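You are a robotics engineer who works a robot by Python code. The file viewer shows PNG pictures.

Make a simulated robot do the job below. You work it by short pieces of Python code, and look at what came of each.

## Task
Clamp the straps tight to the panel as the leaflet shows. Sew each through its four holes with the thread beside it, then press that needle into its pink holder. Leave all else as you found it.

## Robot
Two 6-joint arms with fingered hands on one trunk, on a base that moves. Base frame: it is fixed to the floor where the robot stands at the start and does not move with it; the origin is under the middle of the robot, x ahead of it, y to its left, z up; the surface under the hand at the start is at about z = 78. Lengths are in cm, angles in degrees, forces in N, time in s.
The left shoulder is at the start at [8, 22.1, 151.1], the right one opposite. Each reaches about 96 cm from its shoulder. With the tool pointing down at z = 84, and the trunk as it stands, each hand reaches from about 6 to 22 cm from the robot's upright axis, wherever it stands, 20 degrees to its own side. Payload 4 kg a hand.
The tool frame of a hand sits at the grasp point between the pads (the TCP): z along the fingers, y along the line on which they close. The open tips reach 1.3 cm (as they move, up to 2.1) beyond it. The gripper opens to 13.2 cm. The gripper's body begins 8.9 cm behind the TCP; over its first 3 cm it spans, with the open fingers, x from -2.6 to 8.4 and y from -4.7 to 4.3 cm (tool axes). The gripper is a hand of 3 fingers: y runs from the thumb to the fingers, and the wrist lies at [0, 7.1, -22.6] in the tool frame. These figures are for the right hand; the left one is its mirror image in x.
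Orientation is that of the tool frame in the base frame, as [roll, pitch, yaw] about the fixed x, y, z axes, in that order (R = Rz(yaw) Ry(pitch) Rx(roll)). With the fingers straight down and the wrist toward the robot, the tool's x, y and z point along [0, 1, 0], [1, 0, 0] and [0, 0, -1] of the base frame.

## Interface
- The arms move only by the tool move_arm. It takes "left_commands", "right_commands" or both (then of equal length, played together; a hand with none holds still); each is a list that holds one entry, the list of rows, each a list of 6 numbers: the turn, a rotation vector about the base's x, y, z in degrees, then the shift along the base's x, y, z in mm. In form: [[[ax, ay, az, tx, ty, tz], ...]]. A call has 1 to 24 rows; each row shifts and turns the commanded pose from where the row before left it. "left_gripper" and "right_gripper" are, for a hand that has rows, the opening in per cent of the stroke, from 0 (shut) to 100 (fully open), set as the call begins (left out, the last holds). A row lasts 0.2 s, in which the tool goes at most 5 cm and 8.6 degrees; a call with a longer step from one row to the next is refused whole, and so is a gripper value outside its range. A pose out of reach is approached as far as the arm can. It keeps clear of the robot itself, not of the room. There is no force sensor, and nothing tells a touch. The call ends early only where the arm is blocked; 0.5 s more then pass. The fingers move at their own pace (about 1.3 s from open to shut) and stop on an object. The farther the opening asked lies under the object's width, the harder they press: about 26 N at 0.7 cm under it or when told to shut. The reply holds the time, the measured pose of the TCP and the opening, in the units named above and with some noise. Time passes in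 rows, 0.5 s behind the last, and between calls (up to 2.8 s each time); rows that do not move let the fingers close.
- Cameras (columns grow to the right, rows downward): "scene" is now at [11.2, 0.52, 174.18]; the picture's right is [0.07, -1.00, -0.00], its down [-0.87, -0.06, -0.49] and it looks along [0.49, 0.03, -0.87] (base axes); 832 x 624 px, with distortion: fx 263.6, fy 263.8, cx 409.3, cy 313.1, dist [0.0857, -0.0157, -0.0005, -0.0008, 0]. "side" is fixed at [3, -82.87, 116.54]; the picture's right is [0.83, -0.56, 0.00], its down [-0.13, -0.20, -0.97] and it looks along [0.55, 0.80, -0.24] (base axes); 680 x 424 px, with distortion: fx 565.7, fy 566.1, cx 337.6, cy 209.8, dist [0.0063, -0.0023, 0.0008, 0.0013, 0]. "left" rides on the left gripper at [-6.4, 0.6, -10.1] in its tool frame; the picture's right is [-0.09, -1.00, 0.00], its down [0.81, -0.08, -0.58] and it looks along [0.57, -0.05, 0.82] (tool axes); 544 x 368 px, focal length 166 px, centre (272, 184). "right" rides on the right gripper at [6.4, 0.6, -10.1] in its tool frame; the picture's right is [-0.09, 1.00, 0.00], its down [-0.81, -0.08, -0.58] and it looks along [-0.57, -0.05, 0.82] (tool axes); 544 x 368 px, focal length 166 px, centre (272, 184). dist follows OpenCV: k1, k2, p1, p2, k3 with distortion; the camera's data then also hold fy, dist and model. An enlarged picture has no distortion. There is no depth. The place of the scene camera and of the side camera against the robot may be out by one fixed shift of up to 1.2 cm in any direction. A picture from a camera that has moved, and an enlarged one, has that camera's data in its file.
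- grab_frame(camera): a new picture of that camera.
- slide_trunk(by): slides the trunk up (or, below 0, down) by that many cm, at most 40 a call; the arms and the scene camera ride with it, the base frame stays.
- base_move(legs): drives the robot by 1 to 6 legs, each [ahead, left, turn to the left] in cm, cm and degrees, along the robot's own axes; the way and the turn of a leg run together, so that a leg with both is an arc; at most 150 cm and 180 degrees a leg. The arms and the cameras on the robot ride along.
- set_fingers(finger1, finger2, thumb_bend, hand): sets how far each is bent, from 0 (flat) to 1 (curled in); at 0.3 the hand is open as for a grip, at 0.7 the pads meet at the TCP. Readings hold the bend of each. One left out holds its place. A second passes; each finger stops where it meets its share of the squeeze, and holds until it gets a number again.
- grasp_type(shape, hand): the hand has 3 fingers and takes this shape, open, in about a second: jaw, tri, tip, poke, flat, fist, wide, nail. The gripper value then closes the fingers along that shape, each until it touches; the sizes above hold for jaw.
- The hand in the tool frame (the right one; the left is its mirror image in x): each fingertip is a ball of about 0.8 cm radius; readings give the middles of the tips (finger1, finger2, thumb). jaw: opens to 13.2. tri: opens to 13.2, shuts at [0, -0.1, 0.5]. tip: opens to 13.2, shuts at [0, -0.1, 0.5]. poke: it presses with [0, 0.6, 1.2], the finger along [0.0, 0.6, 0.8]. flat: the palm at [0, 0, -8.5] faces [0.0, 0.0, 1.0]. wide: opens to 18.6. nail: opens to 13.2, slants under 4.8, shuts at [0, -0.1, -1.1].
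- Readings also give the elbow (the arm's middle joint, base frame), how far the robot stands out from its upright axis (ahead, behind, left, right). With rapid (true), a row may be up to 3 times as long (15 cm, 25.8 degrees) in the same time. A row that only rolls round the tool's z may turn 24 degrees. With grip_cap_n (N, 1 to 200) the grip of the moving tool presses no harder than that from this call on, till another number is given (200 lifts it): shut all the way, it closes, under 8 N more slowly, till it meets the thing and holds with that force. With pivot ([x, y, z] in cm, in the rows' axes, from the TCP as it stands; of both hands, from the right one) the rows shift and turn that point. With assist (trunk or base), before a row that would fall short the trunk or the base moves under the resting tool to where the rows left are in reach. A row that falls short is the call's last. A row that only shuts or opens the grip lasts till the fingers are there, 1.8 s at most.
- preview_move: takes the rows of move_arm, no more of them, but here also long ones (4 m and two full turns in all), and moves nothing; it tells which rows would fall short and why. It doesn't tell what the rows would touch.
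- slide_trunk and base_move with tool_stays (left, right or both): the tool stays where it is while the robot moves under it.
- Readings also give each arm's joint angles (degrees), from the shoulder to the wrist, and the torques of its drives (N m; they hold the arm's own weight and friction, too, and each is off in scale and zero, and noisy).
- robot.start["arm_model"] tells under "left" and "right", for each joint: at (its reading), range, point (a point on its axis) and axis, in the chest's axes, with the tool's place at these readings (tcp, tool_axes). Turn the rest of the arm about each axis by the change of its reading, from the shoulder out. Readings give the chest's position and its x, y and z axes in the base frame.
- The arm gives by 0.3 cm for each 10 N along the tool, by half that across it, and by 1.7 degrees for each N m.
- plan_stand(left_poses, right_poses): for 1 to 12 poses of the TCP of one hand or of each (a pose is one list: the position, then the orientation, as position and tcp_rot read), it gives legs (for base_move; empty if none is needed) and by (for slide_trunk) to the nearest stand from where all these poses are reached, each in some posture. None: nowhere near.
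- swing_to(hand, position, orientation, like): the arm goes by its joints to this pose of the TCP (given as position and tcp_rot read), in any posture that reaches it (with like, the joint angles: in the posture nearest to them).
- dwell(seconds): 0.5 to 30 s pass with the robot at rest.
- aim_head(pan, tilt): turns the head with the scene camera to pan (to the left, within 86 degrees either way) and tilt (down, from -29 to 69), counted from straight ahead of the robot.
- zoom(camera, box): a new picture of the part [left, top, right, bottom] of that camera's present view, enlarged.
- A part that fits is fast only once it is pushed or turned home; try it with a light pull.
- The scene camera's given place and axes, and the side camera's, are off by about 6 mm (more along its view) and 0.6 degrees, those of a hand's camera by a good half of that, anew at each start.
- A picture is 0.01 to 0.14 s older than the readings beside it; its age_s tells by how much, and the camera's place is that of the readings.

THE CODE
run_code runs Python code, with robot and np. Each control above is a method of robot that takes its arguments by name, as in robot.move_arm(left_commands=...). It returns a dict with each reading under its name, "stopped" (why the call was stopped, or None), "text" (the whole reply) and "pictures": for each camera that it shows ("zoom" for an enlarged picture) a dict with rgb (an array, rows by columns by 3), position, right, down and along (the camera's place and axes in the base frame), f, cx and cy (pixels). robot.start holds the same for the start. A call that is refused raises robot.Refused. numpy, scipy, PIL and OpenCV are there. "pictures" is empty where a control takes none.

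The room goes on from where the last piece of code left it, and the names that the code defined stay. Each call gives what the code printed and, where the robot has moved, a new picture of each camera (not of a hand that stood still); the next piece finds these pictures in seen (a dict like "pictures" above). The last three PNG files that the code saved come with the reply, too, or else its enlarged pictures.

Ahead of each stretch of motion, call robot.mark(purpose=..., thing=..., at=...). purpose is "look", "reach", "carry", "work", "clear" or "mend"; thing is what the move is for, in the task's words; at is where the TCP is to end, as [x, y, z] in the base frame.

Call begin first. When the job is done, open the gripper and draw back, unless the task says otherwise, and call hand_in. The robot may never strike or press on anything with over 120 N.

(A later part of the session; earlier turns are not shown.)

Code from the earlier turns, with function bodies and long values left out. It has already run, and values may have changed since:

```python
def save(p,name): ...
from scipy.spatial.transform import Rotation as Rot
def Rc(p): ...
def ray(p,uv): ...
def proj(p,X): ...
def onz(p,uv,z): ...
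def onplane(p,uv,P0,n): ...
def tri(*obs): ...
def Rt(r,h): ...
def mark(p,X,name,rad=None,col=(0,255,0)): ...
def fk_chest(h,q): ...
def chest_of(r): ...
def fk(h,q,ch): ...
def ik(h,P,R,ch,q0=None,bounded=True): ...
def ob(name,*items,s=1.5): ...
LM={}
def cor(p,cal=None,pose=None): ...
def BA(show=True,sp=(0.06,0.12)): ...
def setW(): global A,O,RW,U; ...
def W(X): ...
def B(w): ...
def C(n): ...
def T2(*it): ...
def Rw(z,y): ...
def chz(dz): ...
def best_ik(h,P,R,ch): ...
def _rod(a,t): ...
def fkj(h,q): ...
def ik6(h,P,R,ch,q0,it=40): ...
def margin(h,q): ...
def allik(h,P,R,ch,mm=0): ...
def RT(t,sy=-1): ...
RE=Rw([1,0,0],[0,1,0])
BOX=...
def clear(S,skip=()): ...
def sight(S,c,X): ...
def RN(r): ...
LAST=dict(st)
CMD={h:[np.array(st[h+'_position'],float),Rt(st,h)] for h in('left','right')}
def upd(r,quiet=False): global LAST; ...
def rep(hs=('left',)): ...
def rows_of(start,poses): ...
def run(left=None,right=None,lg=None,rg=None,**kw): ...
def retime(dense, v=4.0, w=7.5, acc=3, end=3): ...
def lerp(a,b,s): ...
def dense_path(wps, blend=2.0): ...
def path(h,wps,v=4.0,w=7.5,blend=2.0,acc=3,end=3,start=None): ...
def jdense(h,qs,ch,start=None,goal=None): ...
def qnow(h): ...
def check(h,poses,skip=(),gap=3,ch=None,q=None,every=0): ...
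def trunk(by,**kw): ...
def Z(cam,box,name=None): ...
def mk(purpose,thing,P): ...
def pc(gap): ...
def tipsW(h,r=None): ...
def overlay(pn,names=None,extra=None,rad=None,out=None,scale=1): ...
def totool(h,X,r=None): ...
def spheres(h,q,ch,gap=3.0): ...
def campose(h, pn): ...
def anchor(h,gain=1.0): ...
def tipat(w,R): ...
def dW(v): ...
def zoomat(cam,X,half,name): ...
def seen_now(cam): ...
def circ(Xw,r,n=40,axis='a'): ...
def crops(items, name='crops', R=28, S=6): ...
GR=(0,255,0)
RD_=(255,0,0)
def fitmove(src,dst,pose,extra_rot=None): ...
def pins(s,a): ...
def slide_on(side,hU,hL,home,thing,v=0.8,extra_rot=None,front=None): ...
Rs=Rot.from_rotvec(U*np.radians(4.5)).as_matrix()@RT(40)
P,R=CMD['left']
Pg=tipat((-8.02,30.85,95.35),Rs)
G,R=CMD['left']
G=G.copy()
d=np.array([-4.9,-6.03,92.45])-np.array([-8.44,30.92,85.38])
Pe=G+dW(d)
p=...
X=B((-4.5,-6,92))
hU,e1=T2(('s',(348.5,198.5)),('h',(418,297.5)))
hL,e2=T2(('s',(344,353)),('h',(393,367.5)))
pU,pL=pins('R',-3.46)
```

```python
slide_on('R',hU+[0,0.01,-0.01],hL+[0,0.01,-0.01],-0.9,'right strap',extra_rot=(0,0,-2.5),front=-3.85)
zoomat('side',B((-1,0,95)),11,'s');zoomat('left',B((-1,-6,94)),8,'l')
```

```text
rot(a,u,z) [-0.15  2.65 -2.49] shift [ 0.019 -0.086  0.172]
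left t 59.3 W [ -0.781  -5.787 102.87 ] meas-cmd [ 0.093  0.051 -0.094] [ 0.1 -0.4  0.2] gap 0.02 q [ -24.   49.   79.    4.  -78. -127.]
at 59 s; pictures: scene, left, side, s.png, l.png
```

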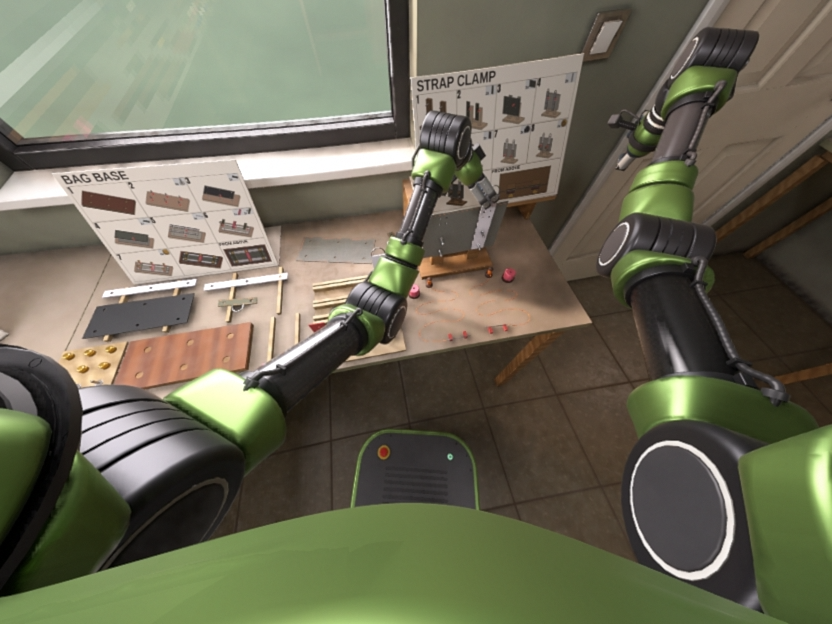

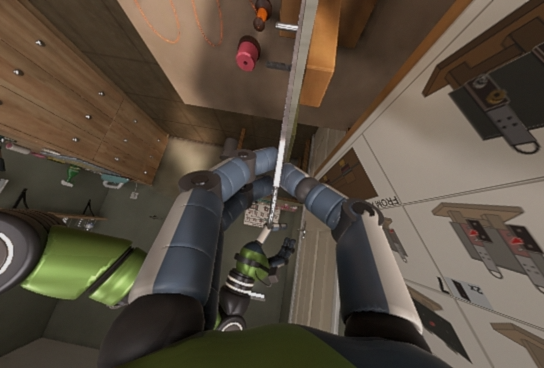

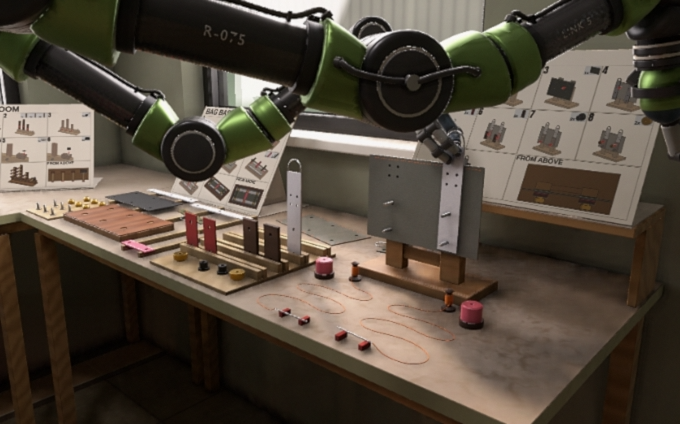

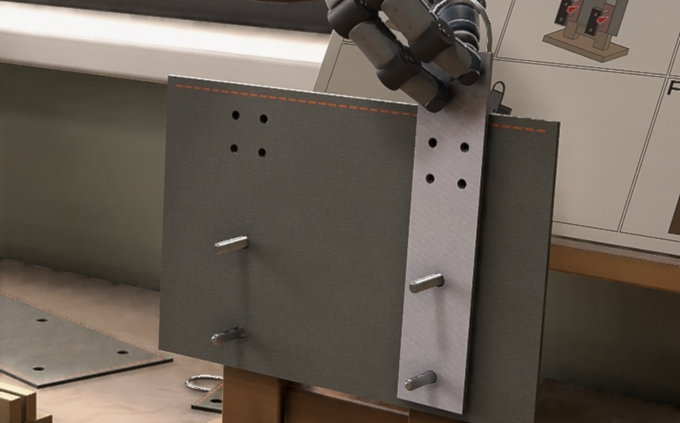

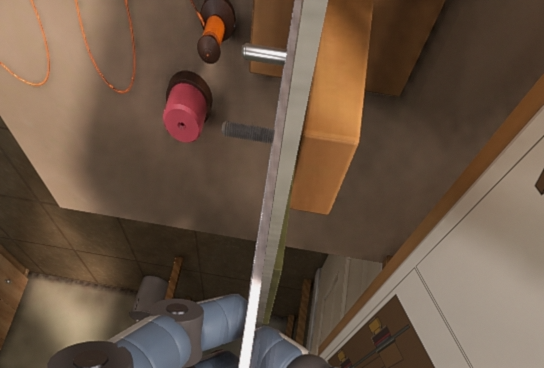

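```python
BOX.pop('r_sL');BOX['sR']=((-1.3,-0.6),(-7.95,-4.05),(85.8,106.9));BOX['pan']=((-1.6,-0.2),(-10.1,10.1),(85.8,100.95))
Rs=Rot.from_rotvec(U*np.radians(6)).as_matrix()@RT(40)
P,R=CMD['left']
Pg=tipat((-8.05,24.5,95.35),Rs)
mk('clear','right strap',P-6*R[:,2])
run(left=[(P,R)],lg=pc(2.6))
p=path('left',[(P-6*R[:,2],R),(B((-6,16,105)),Rs),(B((-7.6,26.5,104)),Rs),(Pg-6.5*Rs[:,2],Rs),(Pg,Rs)],v=3.8,blend=[3,6,3,3],acc=3,end=4)
check('left',p,gap=2.6)
mk('reach','left strap',Pg)
run(left=p);rep()
zoomat('left',B((-8,24.5,95)),6,'l0')
run(left=[tuple(CMD['left'])],lg=0,grip_cap_n=20);rep();print(LAST['left_fingertips'])
G,R=CMD['left'];G=G.copy()
d=np.array([-5.1,6.0,92.6])-np.array([-8.39,24.59,85.33]);Pe=G+dW(d)
p=path('left',[(G+dW((0,0,5.5)),R),(G+dW((0.8,-4,8)),R),(Pe+dW((-1.6,3,0.1)),R),(Pe,R)],v=3.2,blend=[2.5,4,2],acc=4,end=4)
check('left',p,gap=0.3,skip=('r_sR',))
mk('carry','left strap',Pe)
run(left=p);rep();print(LAST['left_fingertips'])
X=B((-4.5,6,92))
zoomat('side',X,6.5,'s');zoomat('scene',X,5,'h')
```

```text
left 15 rows; ikerr 0.0 joint margin (np.float64(11.1), 10, array([   8.,   27.,  123.,   26., -104., -140.])) max step 7 end q [   5.   18.  120.   23.  -93. -143.] 
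   clear [(0.4, 'sR', 'tip', 1), (0.5, 'r_sR', 'tip', 12), (1.6, 'pan', 'tip', 0), (2.2, 'gR', 'tip', 0)]
left t 64.0 W [-7.93  24.994 95.54 ] meas-cmd [ 0.083  0.192 -0.168] [ 0.2 -0.1 -0.1] gap 2.54 q [   5.   17.  122.   23.  -93. -143.]
left t 65.6 W [-7.908 24.999 95.55 ] meas-cmd [ 0.105  0.197 -0.158] [ 0.4 -0.3 -0.1] gap 0.0 q [   5.   17.  122.   23.  -93. -143.]
[[-1.21, 0.62, 0.47], [1.21, 0.72, 0.55], [-0.01, -0.77, 0.28]]
left 11 rows; ikerr 0.0 joint margin (np.float64(13.6), 3, array([   2.,   27.,  121.,   22., -101., -138.])) max step 4 end q [ -16.   36.  103.    8.  -91. -129.] 
   clear [(1.6, 'pan', 'tip', 10), (2.5, 'gL', 'tip', 10), (7.3, 'r_rL', 'fore', 0), (7.4, 'r_rR', 'elbow', 4)]
left t 68.3 W [ -4.604   6.2   102.88 ] meas-cmd [ 0.118 -0.012 -0.098] [ 0.4 -0.1 -0.2] gap 0.01 q [ -16.   36.  105.    8.  -91. -130.]
[[-1.21, 0.62, 0.47], [1.2, 0.66, 0.4], [-0.01, -0.77, 0.28]]
at 68 s; pictures: scene, left, side, l0.png, s.png, h.png
```

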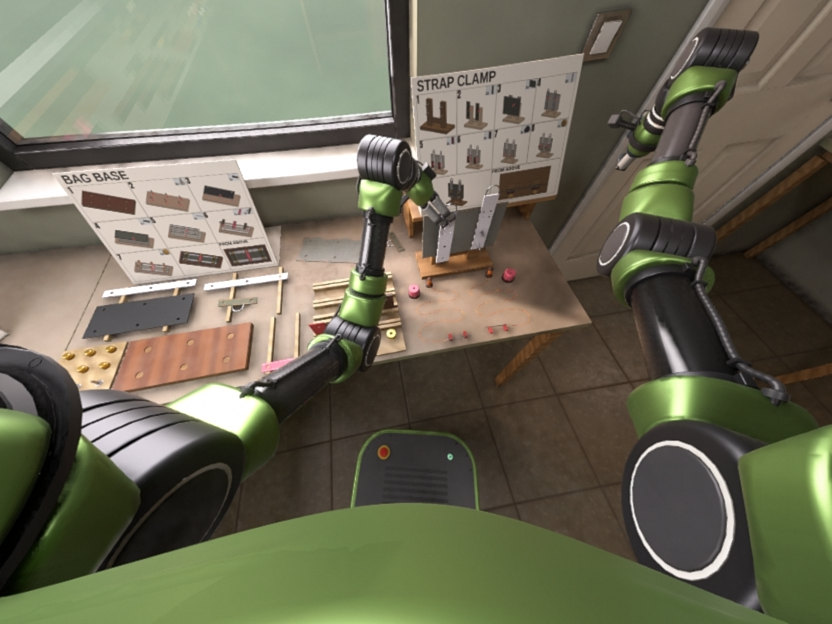

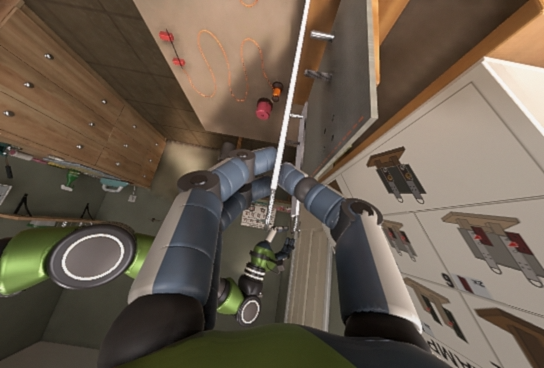

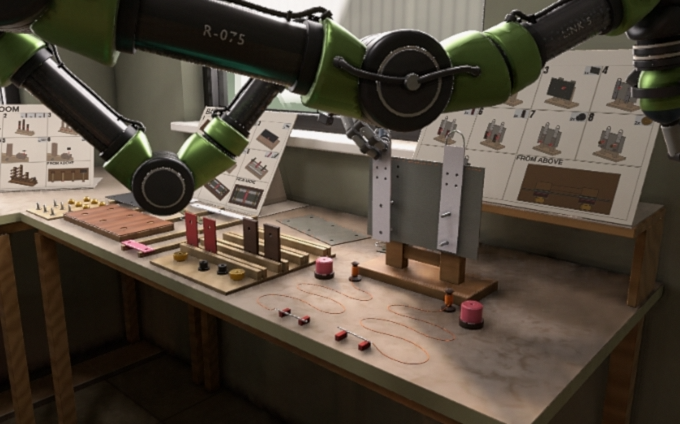

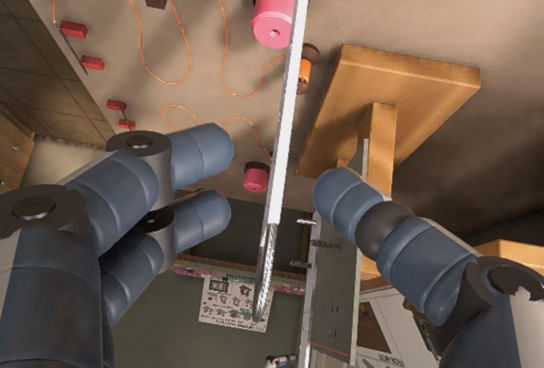

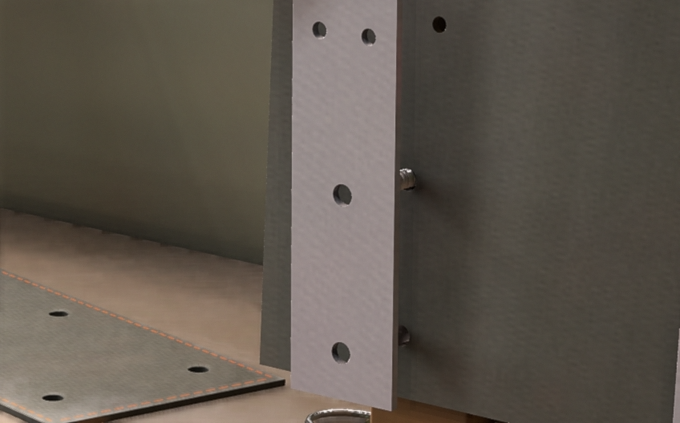

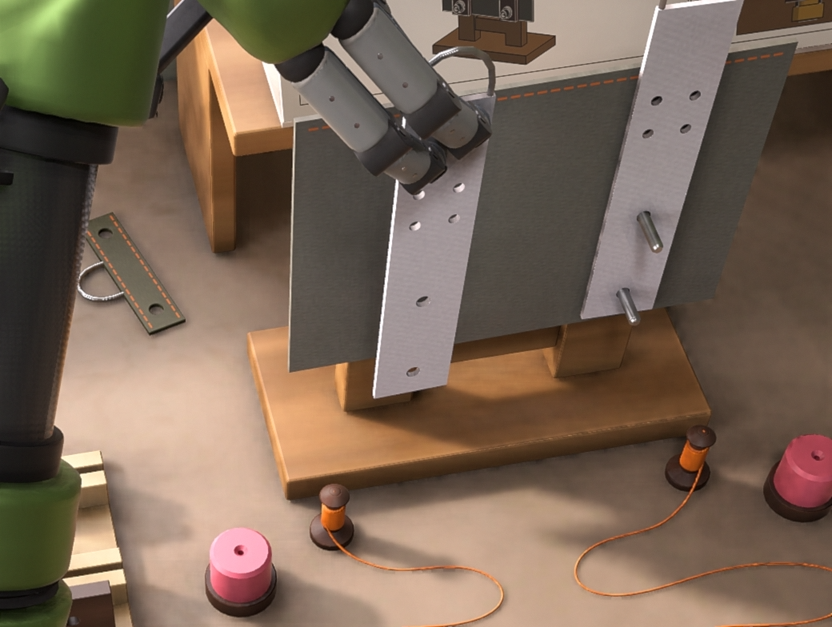

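```python
hU,e1=T2(('s',(342,195)),('h',(421.5,301)));hL,e2=T2(('s',(341,353)),('h',(412.5,371.5)));print(hU,e1,hL,e2)
print(T2(('s',(319.5,30)),('h',(414.5,226))),T2(('s',(368,36.5)),('h',(454,219))))
pU,pL=pins('L',-3.46)
crops([(pn,None,[(circ(h,.37),GR),(circ(q,.2,20),RD_)]) for pn in('s','h') for h,q in((hU,pU),(hL,pL))])
```

```text
[-4.521  5.9   92.56 ] [0.026 0.026] [-4.477  5.84  87.56 ] [0.026 0.026]
(array([-4.678,  6.769, 97.57 ]), array([0.026, 0.026])) (array([-4.638,  4.963, 97.6  ]), array([0.026, 0.026]))
at 68 s; pictures: crops.png
```

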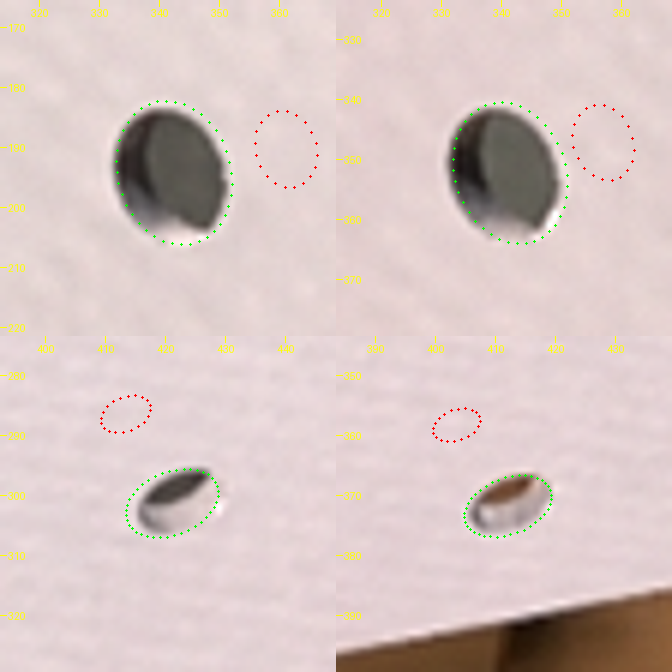

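```python
slide_on('L',hU+[0,0.015,-0.005],hL+[0,0.015,-0.005],-0.85,'left strap',extra_rot=(0,0,-1),front=-4.0)
zoomat('side',B((-1,0,95)),11,'s');zoomat('left',B((-1,6,94)),8,'l')
```

```text
rot(a,u,z) [ 0.92  0.5  -1.  ] shift [ 0.499  0.125 -0.08 ]
left t 70.1 W [ -1.036   6.22  102.8  ] meas-cmd [-0.08   0.088 -0.103] [ 0.1 -0.1 -0.2] gap 0.01 q [ -14.   40.   97.   10.  -89. -132.]
at 70 s; pictures: scene, left, side, s.png, l.png
```

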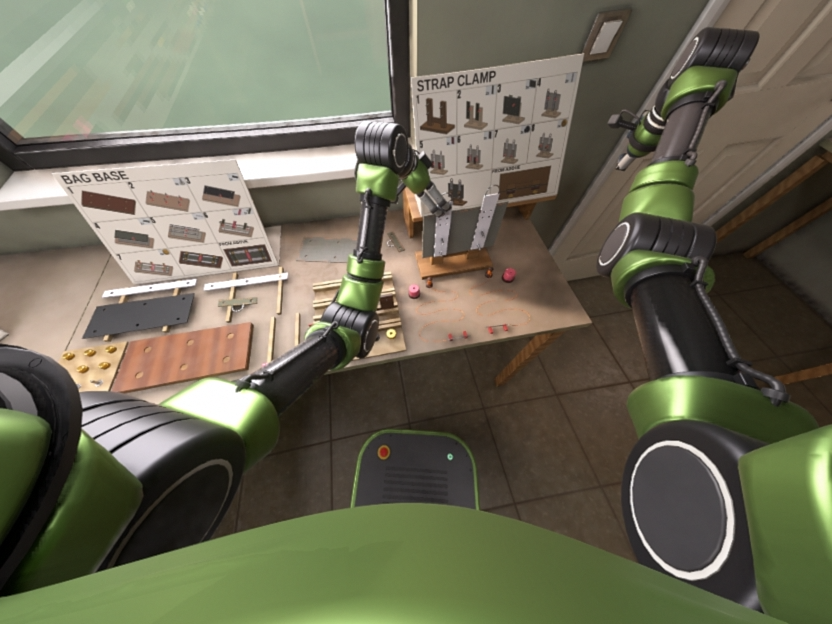

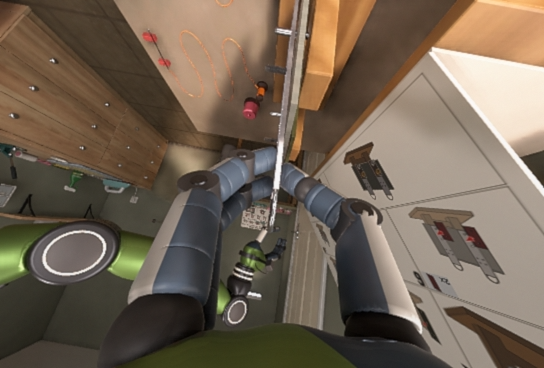

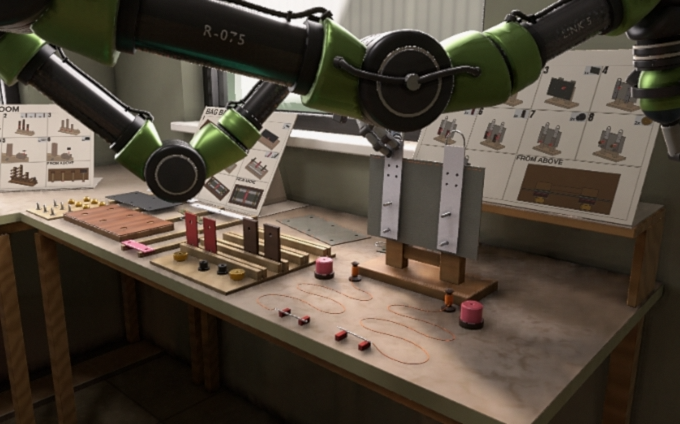

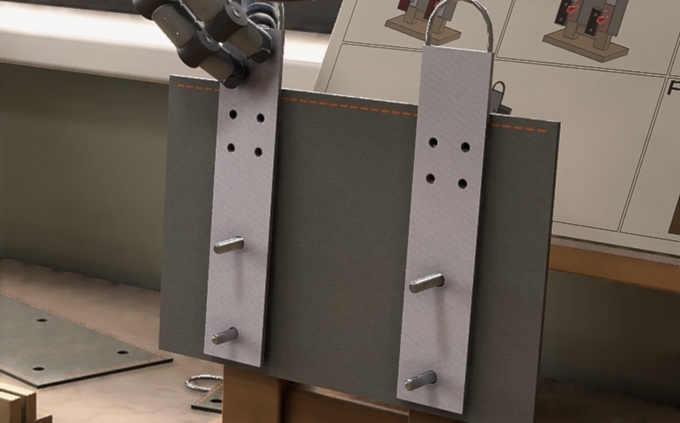

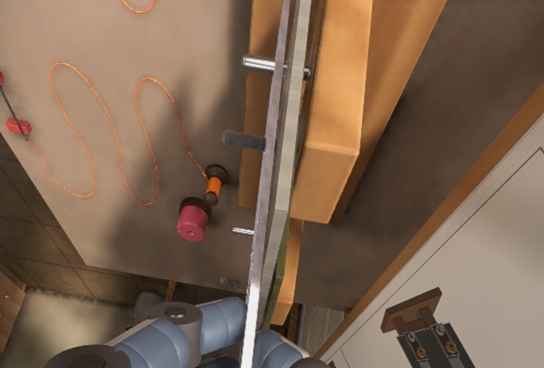

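```python
BOX.pop('r_sR');BOX['sL']=((-1.6,-0.6),(4.05,7.95),(85.8,106.9))
BOX['nuts']=((-25.2,-21),(23.3,43.3),(78,80.3));BOX['rack']=((-20.9,0),(21,47),(78,80.7))
def REp(p): return Rot.from_rotvec(U*np.radians(p)).as_matrix()@RE   # pitched down by p
for dz in(-14,-26,-32):
  ch=chz(dz);print('== dz',dz)
  for nm,w in[('rL',(-20,43.6,85)),('rR',(-20,37.3,85)),('bL',(-14.7,31,85)),('bR',(-14.7,24.6,85)),('up',(-14,20,92)),('L',(-5,6,92)),('L0',(-1.5,6,92)),('R0',(-1.5,-6,92)),('capR',(-2.5,-6,87.5)),('capL',(-2.5,6,87.5))]:
    qs=allik('left',B(w),REp(5),ch)
    print(nm,[q.round() for q in qs],[c for c in clear(spheres('left',qs[0],ch,4.5)) if c[2] not in('tip','finger')][:2] if qs else '')
```

```text
== dz -14
rL [array([ 38., -34., 101.,  97., -65., -21.]), array([ 38., -34., 101., -83.,  65., 159.])] [(4.6, 'table', 'box')]
rR [array([  6., -36., 101., 118., -37., -33.]), array([  6., -36., 101., -62.,  37., 147.])] [(4.6, 'table', 'box')]
bL [array([-12., -26.,  97., 136., -21., -46.]), array([-12., -26.,  97., -44.,  21., 134.])] [(2.4, 'nuts', 'box'), (2.6, 'table', 'box')]
bR [array([-28., -21.,  94.,   5.,  14.,  88.])] [(2.4, 'nuts', 'box'), (2.6, 'table', 'box')]
up [array([-34., -19., 104.,  84.,   8.,  10.]), array([ -34.,  -19.,  104.,  -96.,   -8., -171.])] [(8.4, 'nuts', 'box'), (9.6, 'table', 'box')]
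L [array([-38.,   6.,  80.,  88.,  12.,   6.])] [(9.6, 'table', 'box'), (10.8, 'rack', 'wrist')]
L0 [array([-34.,  10.,  75.,  80.,   8.,  14.]), array([ -34.,   10.,   75., -100.,   -8., -166.])] [(9.0, 'r_bR', 'wrist'), (9.6, 'table', 'box')]
R0 [array([-43.,  28.,  47.,  59.,  20.,  36.]), array([ -43.,   28.,   47., -121.,  -20., -144.])] [(9.6, 'table', 'box'), (16.0, 'holdL', 'wrist')]
capR [array([-44.,  34.,  30.,  40.,  28.,  58.]), array([ -44.,   34.,   30., -140.,  -28., -122.])] [(5.1, 'table', 'box'), (15.5, 'nuts', 'fore')]
capL [array([-35.,  11.,  66.,  44.,  13.,  51.]), array([ -35.,   11.,   66., -136.,  -13., -129.])] [(5.1, 'table', 'box'), (6.5, 'rack', 'wrist')]
== dz -26
rL [array([ 38., -41., 125.,  89., -64.,  -2.])] [(4.6, 'table', 'box')]
rR [array([  6., -43., 125.,  94., -33.,  -4.])] [(4.6, 'table', 'box')]
bL [array([-12., -32., 121.,  78., -15.,  15.]), array([ -12.,  -32.,  121., -102.,   15., -165.])] [(2.4, 'nuts', 'box'), (2.6, 'table', 'box')]
bR [array([-28., -26., 117., -13.,  -6., 107.])] [(2.4, 'nuts', 'box'), (2.6, 'table', 'box')]
up [array([-34., -19., 125., -23., -21., 116.]), array([-34., -19., 125., 157.,  21., -64.])] [(8.4, 'nuts', 'box'), (9.6, 'table', 'box')]
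L [array([-38.,   6., 100., -32., -23., 124.]), array([-38.,   6., 100., 148.,  23., -56.])] [(8.8, 'table', 'fore'), (9.3, 'nuts', 'fore')]
L0 [array([-34.,   9.,  96., -24., -20., 116.]), array([-34.,   9.,  96., 156.,  20., -64.])] [(7.7, 'table', 'fore'), (7.8, 'nuts', 'fore')]
R0 [array([-43.,  25.,  74., -54., -21., 147.]), array([-43.,  25.,  74., 126.,  21., -33.])] [(8.8, 'table', 'fore'), (10.1, 'nuts', 'fore')]
capR [array([-44.,  24.,  68., -73., -18., 167.]), array([-44.,  24.,  68., 107.,  18., -13.])] [(5.1, 'table', 'box'), (9.3, 'nuts', 'fore')]
capL [array([-35.,   8.,  90., -38., -15., 131.]), array([-35.,   8.,  90., 142.,  15., -49.])] [(5.1, 'table', 'box'), (5.9, 'nuts', 'fore')]
== dz -32
rL [array([ 38., -43., 135.,  84., -65.,   8.]), array([  38.,  -43.,  135.,  -96.,   65., -172.])] [(4.6, 'table', 'box')]
rR [array([  6., -44., 136.,  80., -33.,  12.]), array([   6.,  -44.,  136., -100.,   33., -168.])] [(4.6, 'table', 'box')]
bL [array([-12., -32., 131.,  49., -19.,  45.]), array([ -12.,  -32.,  131., -131.,   19., -135.])] [(2.4, 'nuts', 'box'), (2.6, 'table', 'box')]
bR [array([-28., -26., 127.,  -5., -15.,  98.])] [(2.4, 'nuts', 'box'), (2.6, 'table', 'box')]
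up [array([-34., -17., 133., -16., -31., 107.])] [(8.4, 'nuts', 'box'), (9.6, 'table', 'box')]
L [array([-38.,   8., 107., -23., -32., 114.]), array([-38.,   8., 107., 157.,  31., -66.])] [(6.4, 'table', 'fore'), (7.7, 'nuts', 'fore')]
L0 [array([-34.,  11., 103., -17., -29., 108.]), array([-34.,  11., 103., 163.,  29., -72.])] [(4.8, 'table', 'fore'), (5.9, 'nuts', 'fore')]
R0 [array([-43.,  26.,  82., -39., -27., 130.]), array([-43.,  26.,  82., 141.,  27., -50.])] [(5.5, 'table', 'fore'), (7.7, 'nuts', 'fore')]
capR [array([-44.,  24.,  78., -50., -23., 142.]), array([-44.,  24.,  78., 130.,  23., -38.])] [(4.1, 'table', 'fore'), (7.6, 'nuts', 'fore')]
capL [array([-35.,   9.,  99., -24., -23., 116.]), array([-35.,   9.,  99., 156.,  23., -64.])] [(3.5, 'table', 'fore'), (4.4, 'nuts', 'fore')]
at 70 s; pictures: none, as the robot has not moved
```

```python
RE5=REp(5)
P,R=CMD['left'];chn=chest_of(LAST)
print(W(LM['rR_pin']),W(LM['rL_pin']),W(LM['bR_pin']),W(LM['bL_pin']))
Pg=tipat((-19.55,37.1,85.0),RE5);Ppre=Pg-3.5*RE5[:,2];Ptop=Ppre+[0,0,5]
P1=P-6*R[:,2]
q1,_=ik6('left',P1,R,chn,qnow('left'));q3=allik('left',Ptop,RE5,chn)[0];print(q1,q3)
d1=dense_path([(P,R),(P1,R)])
qm=(q1+q3)/2+np.array([0,4,0,0,-5,0])
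d2=jdense('left',[q1,qm,q3],chn,start=(P1,R),goal=(Ptop,RE5))
p=retime(d1+d2[4:],v=3.8,w=8.2)
check('left',p,gap=4.0,every=2)
print(robot.preview_move(left_commands=[rows_of(CMD['left'],p[:24])])['text'])
```

```text
[-19.593  37.205  85.633] [-19.643  43.498  85.638] [-14.539  24.588  85.597] [-14.555  30.905  85.573]
[ -10.304   44.061   98.121   12.739  -94.896 -133.463] [  1.376 -50.057 136.22   89.169 -27.637   2.24 ]
   0 [ -0.8   6.9 103.9] [ -13.   41.   96.   10.  -89. -133.] [(1.2, 'sL', 'tip'), (2.2, 'pan', 'tip')]
   2 [ -0.9   9.5 106.9] [ -10.   42.   99.   14.  -94. -131.] [(1.4, 'sL', 'tip'), (4.7, 'pan', 'tip')]
   4 [ -3.5   8.  104.4] [  -9.   34.  103.   22.  -89. -118.] [(-0.8, 'sL', 'tip'), (1.4, 'pan', 'tip')]
   6 [ -6.    7.4 103. ] [  -8.   27.  106.   29.  -84. -105.] [(-0.3, 'pan', 'tip'), (-0.0, 'sL', 'tip')]
   8 [ -8.2   7.6 102.3] [ -7.  20. 109.  35. -79. -94.] [(1.6, 'pan', 'finger'), (2.4, 'sL', 'tip')]
   10 [-10.1   8.6 102.1] [ -6.  12. 112.  41. -74. -83.] [(4.4, 'pan', 'finger'), (5.0, 'sL', 'tip')]
   12 [-11.6  10.3 102. ] [ -5.   5. 115.  47. -69. -72.] [(6.7, 'r_rR', 'fore'), (7.1, 'pan', 'tip')]
   14 [-12.8  12.6 101.8] [ -4.  -2. 118.  53. -64. -62.] [(5.5, 'r_bR', 'palm'), (6.4, 'r_rR', 'wrist')]
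   16 [-13.7  15.5 101.3] [ -3.  -9. 121.  59. -59. -52.] [(4.6, 'r_rR', 'wrist'), (4.8, 'r_bR', 'palm')]
   18 [-14.6  18.8 100.4] [ -2. -16. 124.  64. -54. -42.] [(4.9, 'r_rR', 'wrist'), (5.0, 'r_bL', 'box')]
   20 [-15.6  22.4  99. ] [ -2. -23. 126.  69. -49. -33.] [(3.9, 'r_rR', 'box'), (6.5, 'r_bR', 'finger')]
   22 [-16.9  26.2  97.3] [ -1. -29. 129.  74. -44. -24.] [(5.5, 'r_rR', 'box'), (7.1, 'nuts', 'box')]
   24 [-18.5  30.   95.1] [ -0. -36. 131.  79. -38. -15.] [(6.6, 'r_rR', 'finger'), (7.1, 'r_bR', 'tip')]
   26 [-20.7  33.7  92.8] [  1. -43. 134.  84. -33.  -6.] [(4.0, 'r_rR', 'tip'), (5.3, 'r_rL', 'tip')]
   28 [-23.   36.6  90.8] [  1. -49. 136.  88. -29.   1.] [(2.8, 'r_rR', 'tip'), (3.4, 'r_rL', 'tip')]
left 30 rows; ikerr 0.0 joint margin (np.float64(10.8), 29, array([  1., -50., 136.,  89., -28.,   2.])) max step 7 end q [  1. -50. 136.  89. -28.   2.] 
   clear [(-0.8, 'sL', 'tip', 4), (-0.3, 'pan', 'tip', 6), (1.0, 'gL', 'tip', 6), (2.8, 'r_rR', 'tip', 28)]
every row is in reach
left fingertips at the last pose, as now bent (base frame): [[46.9, 13.4, 97.6], [47.6, 14.6, 95.6], [47.2, 12.7, 95.9]]
at 70 s; pictures: scene, side
```

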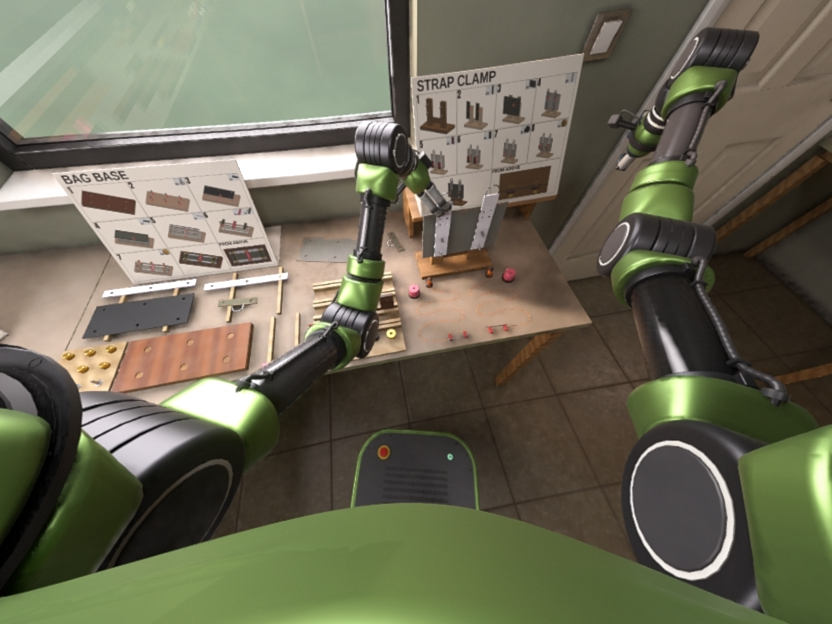

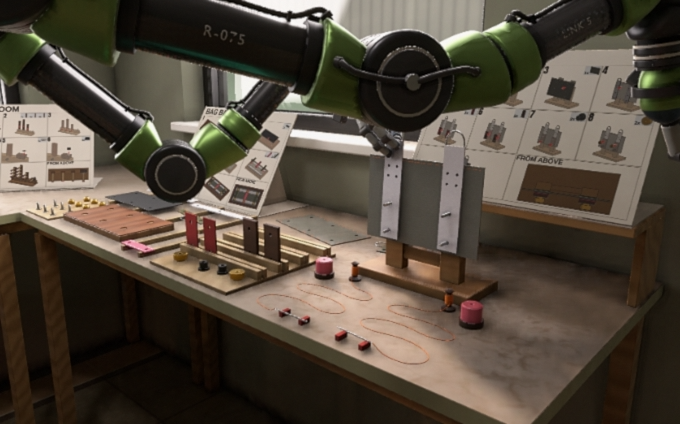

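```python
Ra=lerp((P,R),(P,RE5),0.08)[1];Rb=lerp((P,R),(P,RE5),0.6)[1]
p=path('left',[(P1,R),(B((-3.5,15,107.5)),Ra),(B((-15,29,101)),Rb),(Ptop,RE5)],v=3.8,w=8.2,blend=[3,4,8],acc=2,end=2)
check('left',p,gap=4.0,every=2)
print(robot.preview_move(left_commands=[rows_of(CMD['left'],p[:24])])['text'])
```

```text
0 [ -0.8   7.3 104.3] [ -13.   42.   96.   11.  -90. -133.] [(1.1, 'sL', 'tip'), (2.5, 'pan', 'tip')]
   2 [ -2.3  13.  107.5] [ -10.   41.  106.   11.  -99. -140.] [(3.9, 'sL', 'tip'), (5.8, 'pan', 'tip')]
   4 [ -5.2  17.1 106.5] [ -11.   36.  117.    6. -101. -154.] [(7.2, 'r_rR', 'elbow'), (7.6, 'pan', 'tip')]
   6 [ -7.6  20.  105.2] [ -13.   30.  127.    1. -100. -168.] [(8.4, 'r_rR', 'elbow'), (9.3, 'nuts', 'elbow')]
   8 [-10.   23.  103.8] [ -16.   22.  136.   -3.  -96. -182.] [(8.9, 'table', 'elbow'), (9.9, 'nuts', 'elbow')]
   10 [-12.4  25.8 102.3] [ -18.   11.  144.   -6.  -88. -196.] [(10.8, 'table', 'elbow'), (12.2, 'r_bR', 'tip')]
   12 [-14.8  28.5 100.4] [ -20.   -2.  149.   -7.  -75. -209.] [(10.3, 'r_bL', 'tip'), (10.7, 'r_bR', 'tip')]
   14 [-17.1  31.   98.1] [ -22.  -19.  152.   -8.  -56. -222.] [(8.2, 'r_rR', 'tip'), (8.6, 'r_bL', 'tip')]
   16 [-19.5  33.3  95.4] [ -21.  -35.  149.   -4.  -33. -238.] [(5.3, 'r_rR', 'tip'), (7.6, 'r_rL', 'tip')]
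   18 [-21.8  35.5  92.5] [ -13.  -46.  143.   37.  -15. -293.] [(3.3, 'r_rR', 'tip'), (4.6, 'r_rL', 'tip')]
   20 [-23.5  37.1  90.3] [   1.  -50.  136.   89.  -28. -358.] [(3.1, 'r_rR', 'tip'), (3.4, 'r_rL', 'tip')]
left 21 rows; ikerr 0.0 joint margin (np.float64(-185.8), 20, array([   1.,  -50.,  136.,   89.,  -28., -358.])) max step 50 end q [   1.  -50.  136.   89.  -28. -358.] 
   clear [(1.1, 'sL', 'tip', 0), (2.5, 'pan', 'tip', 0), (2.9, 'gL', 'tip', 0), (3.0, 'r_rR', 'tip', 19)]
left hand would fall short: row 8, 9, 10, 11, 12, 13, 14, 15, 16, 17, 18, 19, 20, 21 (row 8: joint 6 at its end (1 is at the shoulder); short by 0.8 cm and 3.0 degrees; another posture of the arm reaches the last pose; with assist the robot looks for a place from which the rows are in reach)
left fingertips at the last pose, as now bent (base frame): [[39.4, 21.5, 91.4], [39.1, 21.6, 89.0], [39.5, 20.1, 90.2]]
at 70 s; pictures: scene, side
```

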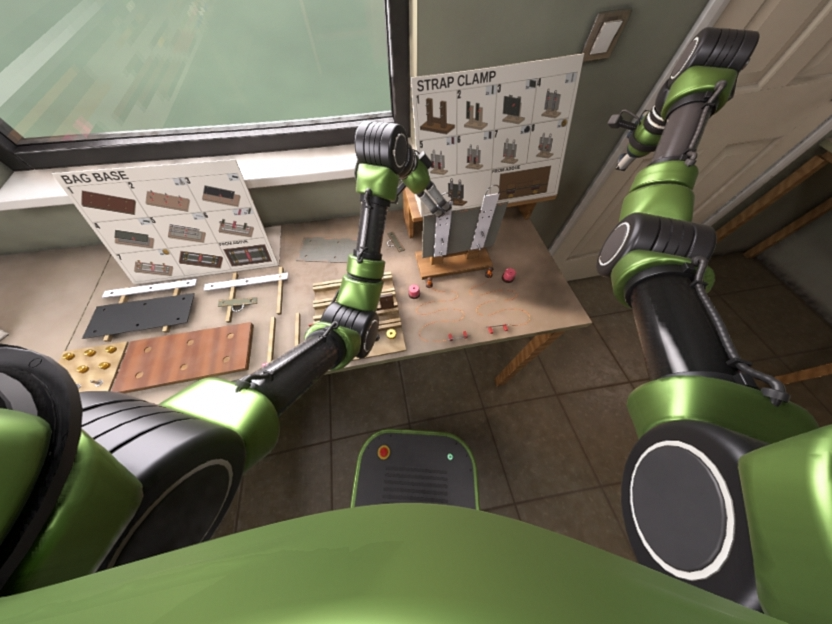

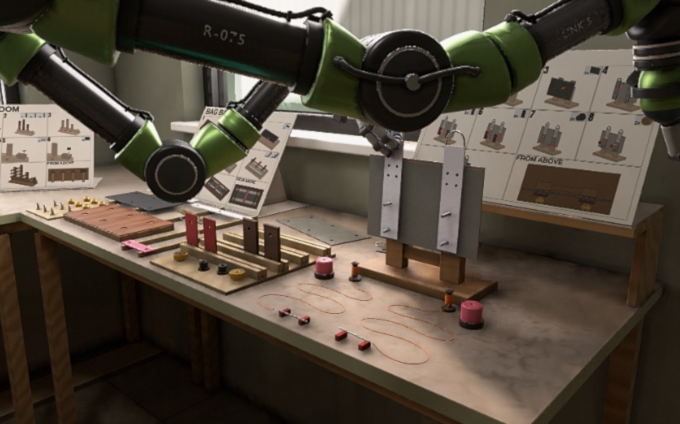

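```python
P1b=P1+dW((-0.3,2.5,0.6))
q1,_=ik6('left',P1b,R,chn,qnow('left'))
d1=dense_path([(P,R),(P1,R),(P1b,R)],2)
qm=q1+(q3-q1)*0.35+np.array([11,3,0,0,-3,0])
d2=jdense('left',[q1,qm,q3],chn,start=(P1b,R),goal=(Ptop,RE5))
p=retime(d1+d2[1:],v=3.8,w=8.4,acc=2,end=2)
check('left',p,gap=4.0,every=2)
print(robot.preview_move(left_commands=[rows_of(CMD['left'],p[:24])])['text'])
```

```text
0 [ -0.8   7.3 104.3] [ -13.   42.   96.   11.  -90. -133.] [(1.1, 'sL', 'tip'), (2.5, 'pan', 'tip')]
   2 [ -0.7  12.5 107.8] [  -7.   43.  101.   15.  -97. -133.] [(3.3, 'sL', 'tip'), (6.1, 'pan', 'tip')]
   4 [ -0.9  13.7 105.4] [  -3.   35.  104.   22.  -92. -121.] [(3.9, 'sL', 'tip'), (4.5, 'pan', 'tip')]
   6 [ -1.5  15.2 104. ] [   1.   28.  107.   28.  -87. -109.] [(4.6, 'pan', 'tip'), (5.4, 'sL', 'tip')]
   8 [ -2.4  16.8 103.2] [  4.  21. 110.  34. -82. -98.] [(5.4, 'r_rL', 'fore'), (5.5, 'r_rR', 'fore')]
   10 [ -3.5  18.4 102.9] [  6.  14. 113.  40. -76. -87.] [(5.8, 'r_rL', 'fore'), (6.2, 'r_rR', 'fore')]
   12 [ -4.9  20.  102.7] [  8.   7. 116.  46. -71. -77.] [(6.3, 'r_rL', 'fore'), (6.9, 'r_rR', 'fore')]
   14 [ -6.5  21.7 102.5] [  8.   0. 118.  52. -66. -67.] [(6.6, 'r_rL', 'fore'), (7.2, 'r_rR', 'fore')]
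   16 [ -8.2  23.6 102.1] [  9.  -7. 121.  57. -61. -57.] [(5.0, 'r_bL', 'palm'), (5.2, 'r_rL', 'wrist')]
   18 [-10.1  25.6 101.2] [  8. -14. 124.  62. -56. -47.] [(3.8, 'r_rR', 'flange'), (4.0, 'r_bL', 'palm')]
   20 [-12.1  27.8 100. ] [  7. -21. 126.  68. -50. -37.] [(2.3, 'r_rR', 'box'), (4.6, 'r_rL', 'box')]
   22 [-14.2  30.   98.3] [  6. -28. 128.  73. -45. -28.] [(3.1, 'r_rR', 'box'), (5.2, 'r_rL', 'box')]
   24 [-16.7  32.2  96.1] [  5. -34. 131.  78. -40. -19.] [(6.4, 'r_rR', 'palm'), (6.5, 'r_bL', 'tip')]
   26 [-19.4  34.5  93.6] [  3. -41. 133.  83. -34.  -9.] [(5.0, 'r_rR', 'tip'), (5.5, 'r_rL', 'finger')]
   28 [-22.6  36.6  91. ] [  2. -48. 136.  88. -29.  -0.] [(2.7, 'r_rR', 'tip'), (3.3, 'r_rL', 'tip')]
left 30 rows; ikerr 0.0 joint margin (np.float64(10.8), 29, array([  1., -50., 136.,  89., -28.,   2.])) max step 6 end q [  1. -50. 136.  89. -28.   2.] 
   clear [(1.1, 'sL', 'tip', 0), (2.1, 'r_rR', 'box', 21), (2.5, 'pan', 'tip', 0), (2.9, 'gL', 'tip', 0)]
every row is in reach
left fingertips at the last pose, as now bent (base frame): [[48.2, 16.7, 98.6], [48.9, 18.2, 96.8], [48.7, 16.2, 96.8]]
at 70 s; pictures: scene, side
```

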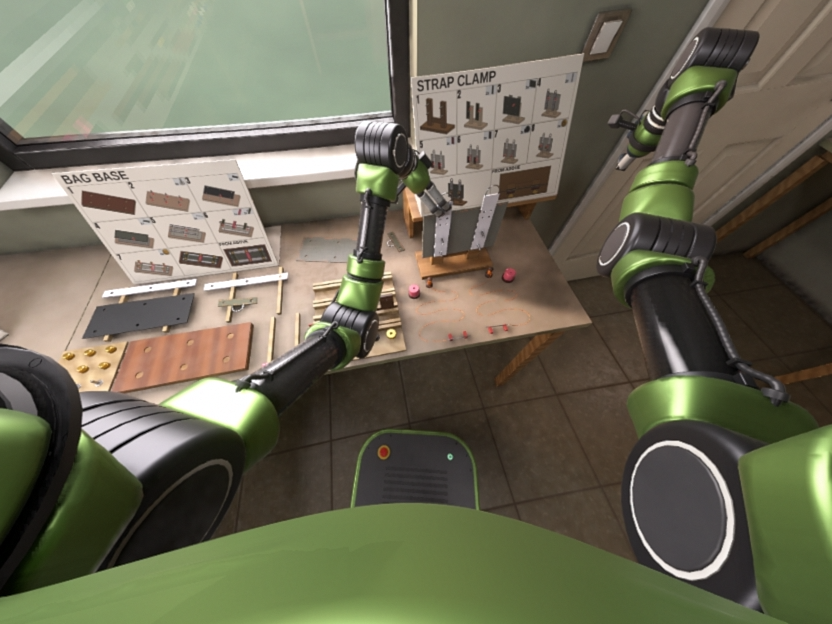

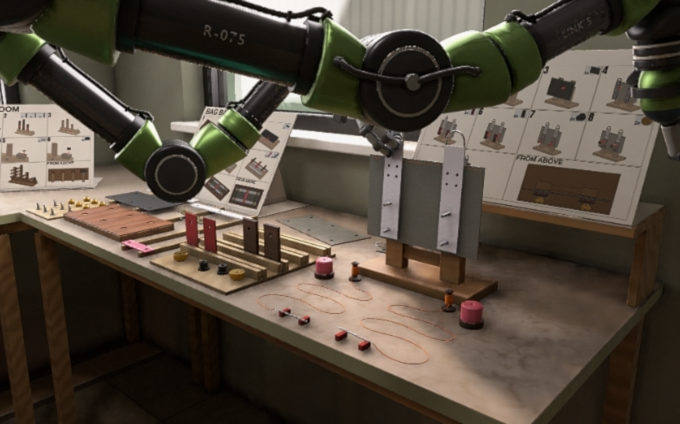

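```python
d2=[(P_+[0,0,3*np.sin(np.pi*s)**2],R_) for (P_,R_),s in zip(d2,np.linspace(0,1,len(d2)))]
p=retime(d1+d2[1:],v=3.8,w=8.4,acc=2,end=2);check('left',p,gap=4.5)
mk('clear','left strap',P1b)
run(left=[(P,R)],lg=pc(4.5))
mk('reach','right red pad',Pg)
if run(left=p):
    rep();trunk(-5);rep()
anchor('left');anchor('right')
zoomat('left',B((-19.5,37.2,84)),6,'l');overlay('l',['rR_pin','rL_pin','bL_pin','bR_pin'],tipsW('left'),0.8,out='l',scale=2)
zoomat('side',B((-20,37,85)),7,'s');overlay('s',['rR_pin','rL_pin','bL_pin','bR_pin'],tipsW('left'),0.8,out='s')
```

```text
left 30 rows; ikerr 0.0 joint margin (np.float64(10.8), 29, array([  1., -50., 136.,  89., -28.,   2.])) max step 6 end q [  1. -50. 136.  89. -28.   2.] 
   clear [(1.3, 'sL', 'tip', 1), (2.7, 'pan', 'tip', 0), (2.8, 'r_rR', 'tip', 28), (3.0, 'gL', 'tip', 0)]
left t 78.7 W [-23.548  37.168  90.11 ] meas-cmd [-0.043  0.068 -0.236] [ 0.2 -0.  -0.1] gap 4.43 q [  3. -51. 136.  90. -29.   1.]
left t 79.9 W [-23.577  37.217  85.42 ] meas-cmd [-0.072  0.117  0.074] [ 0.2 -0.  -0.1] gap 4.43 q [  3. -51. 137.  89. -29.   2.]
at 80 s; pictures: scene, right, left, side, l.png, s.png
```

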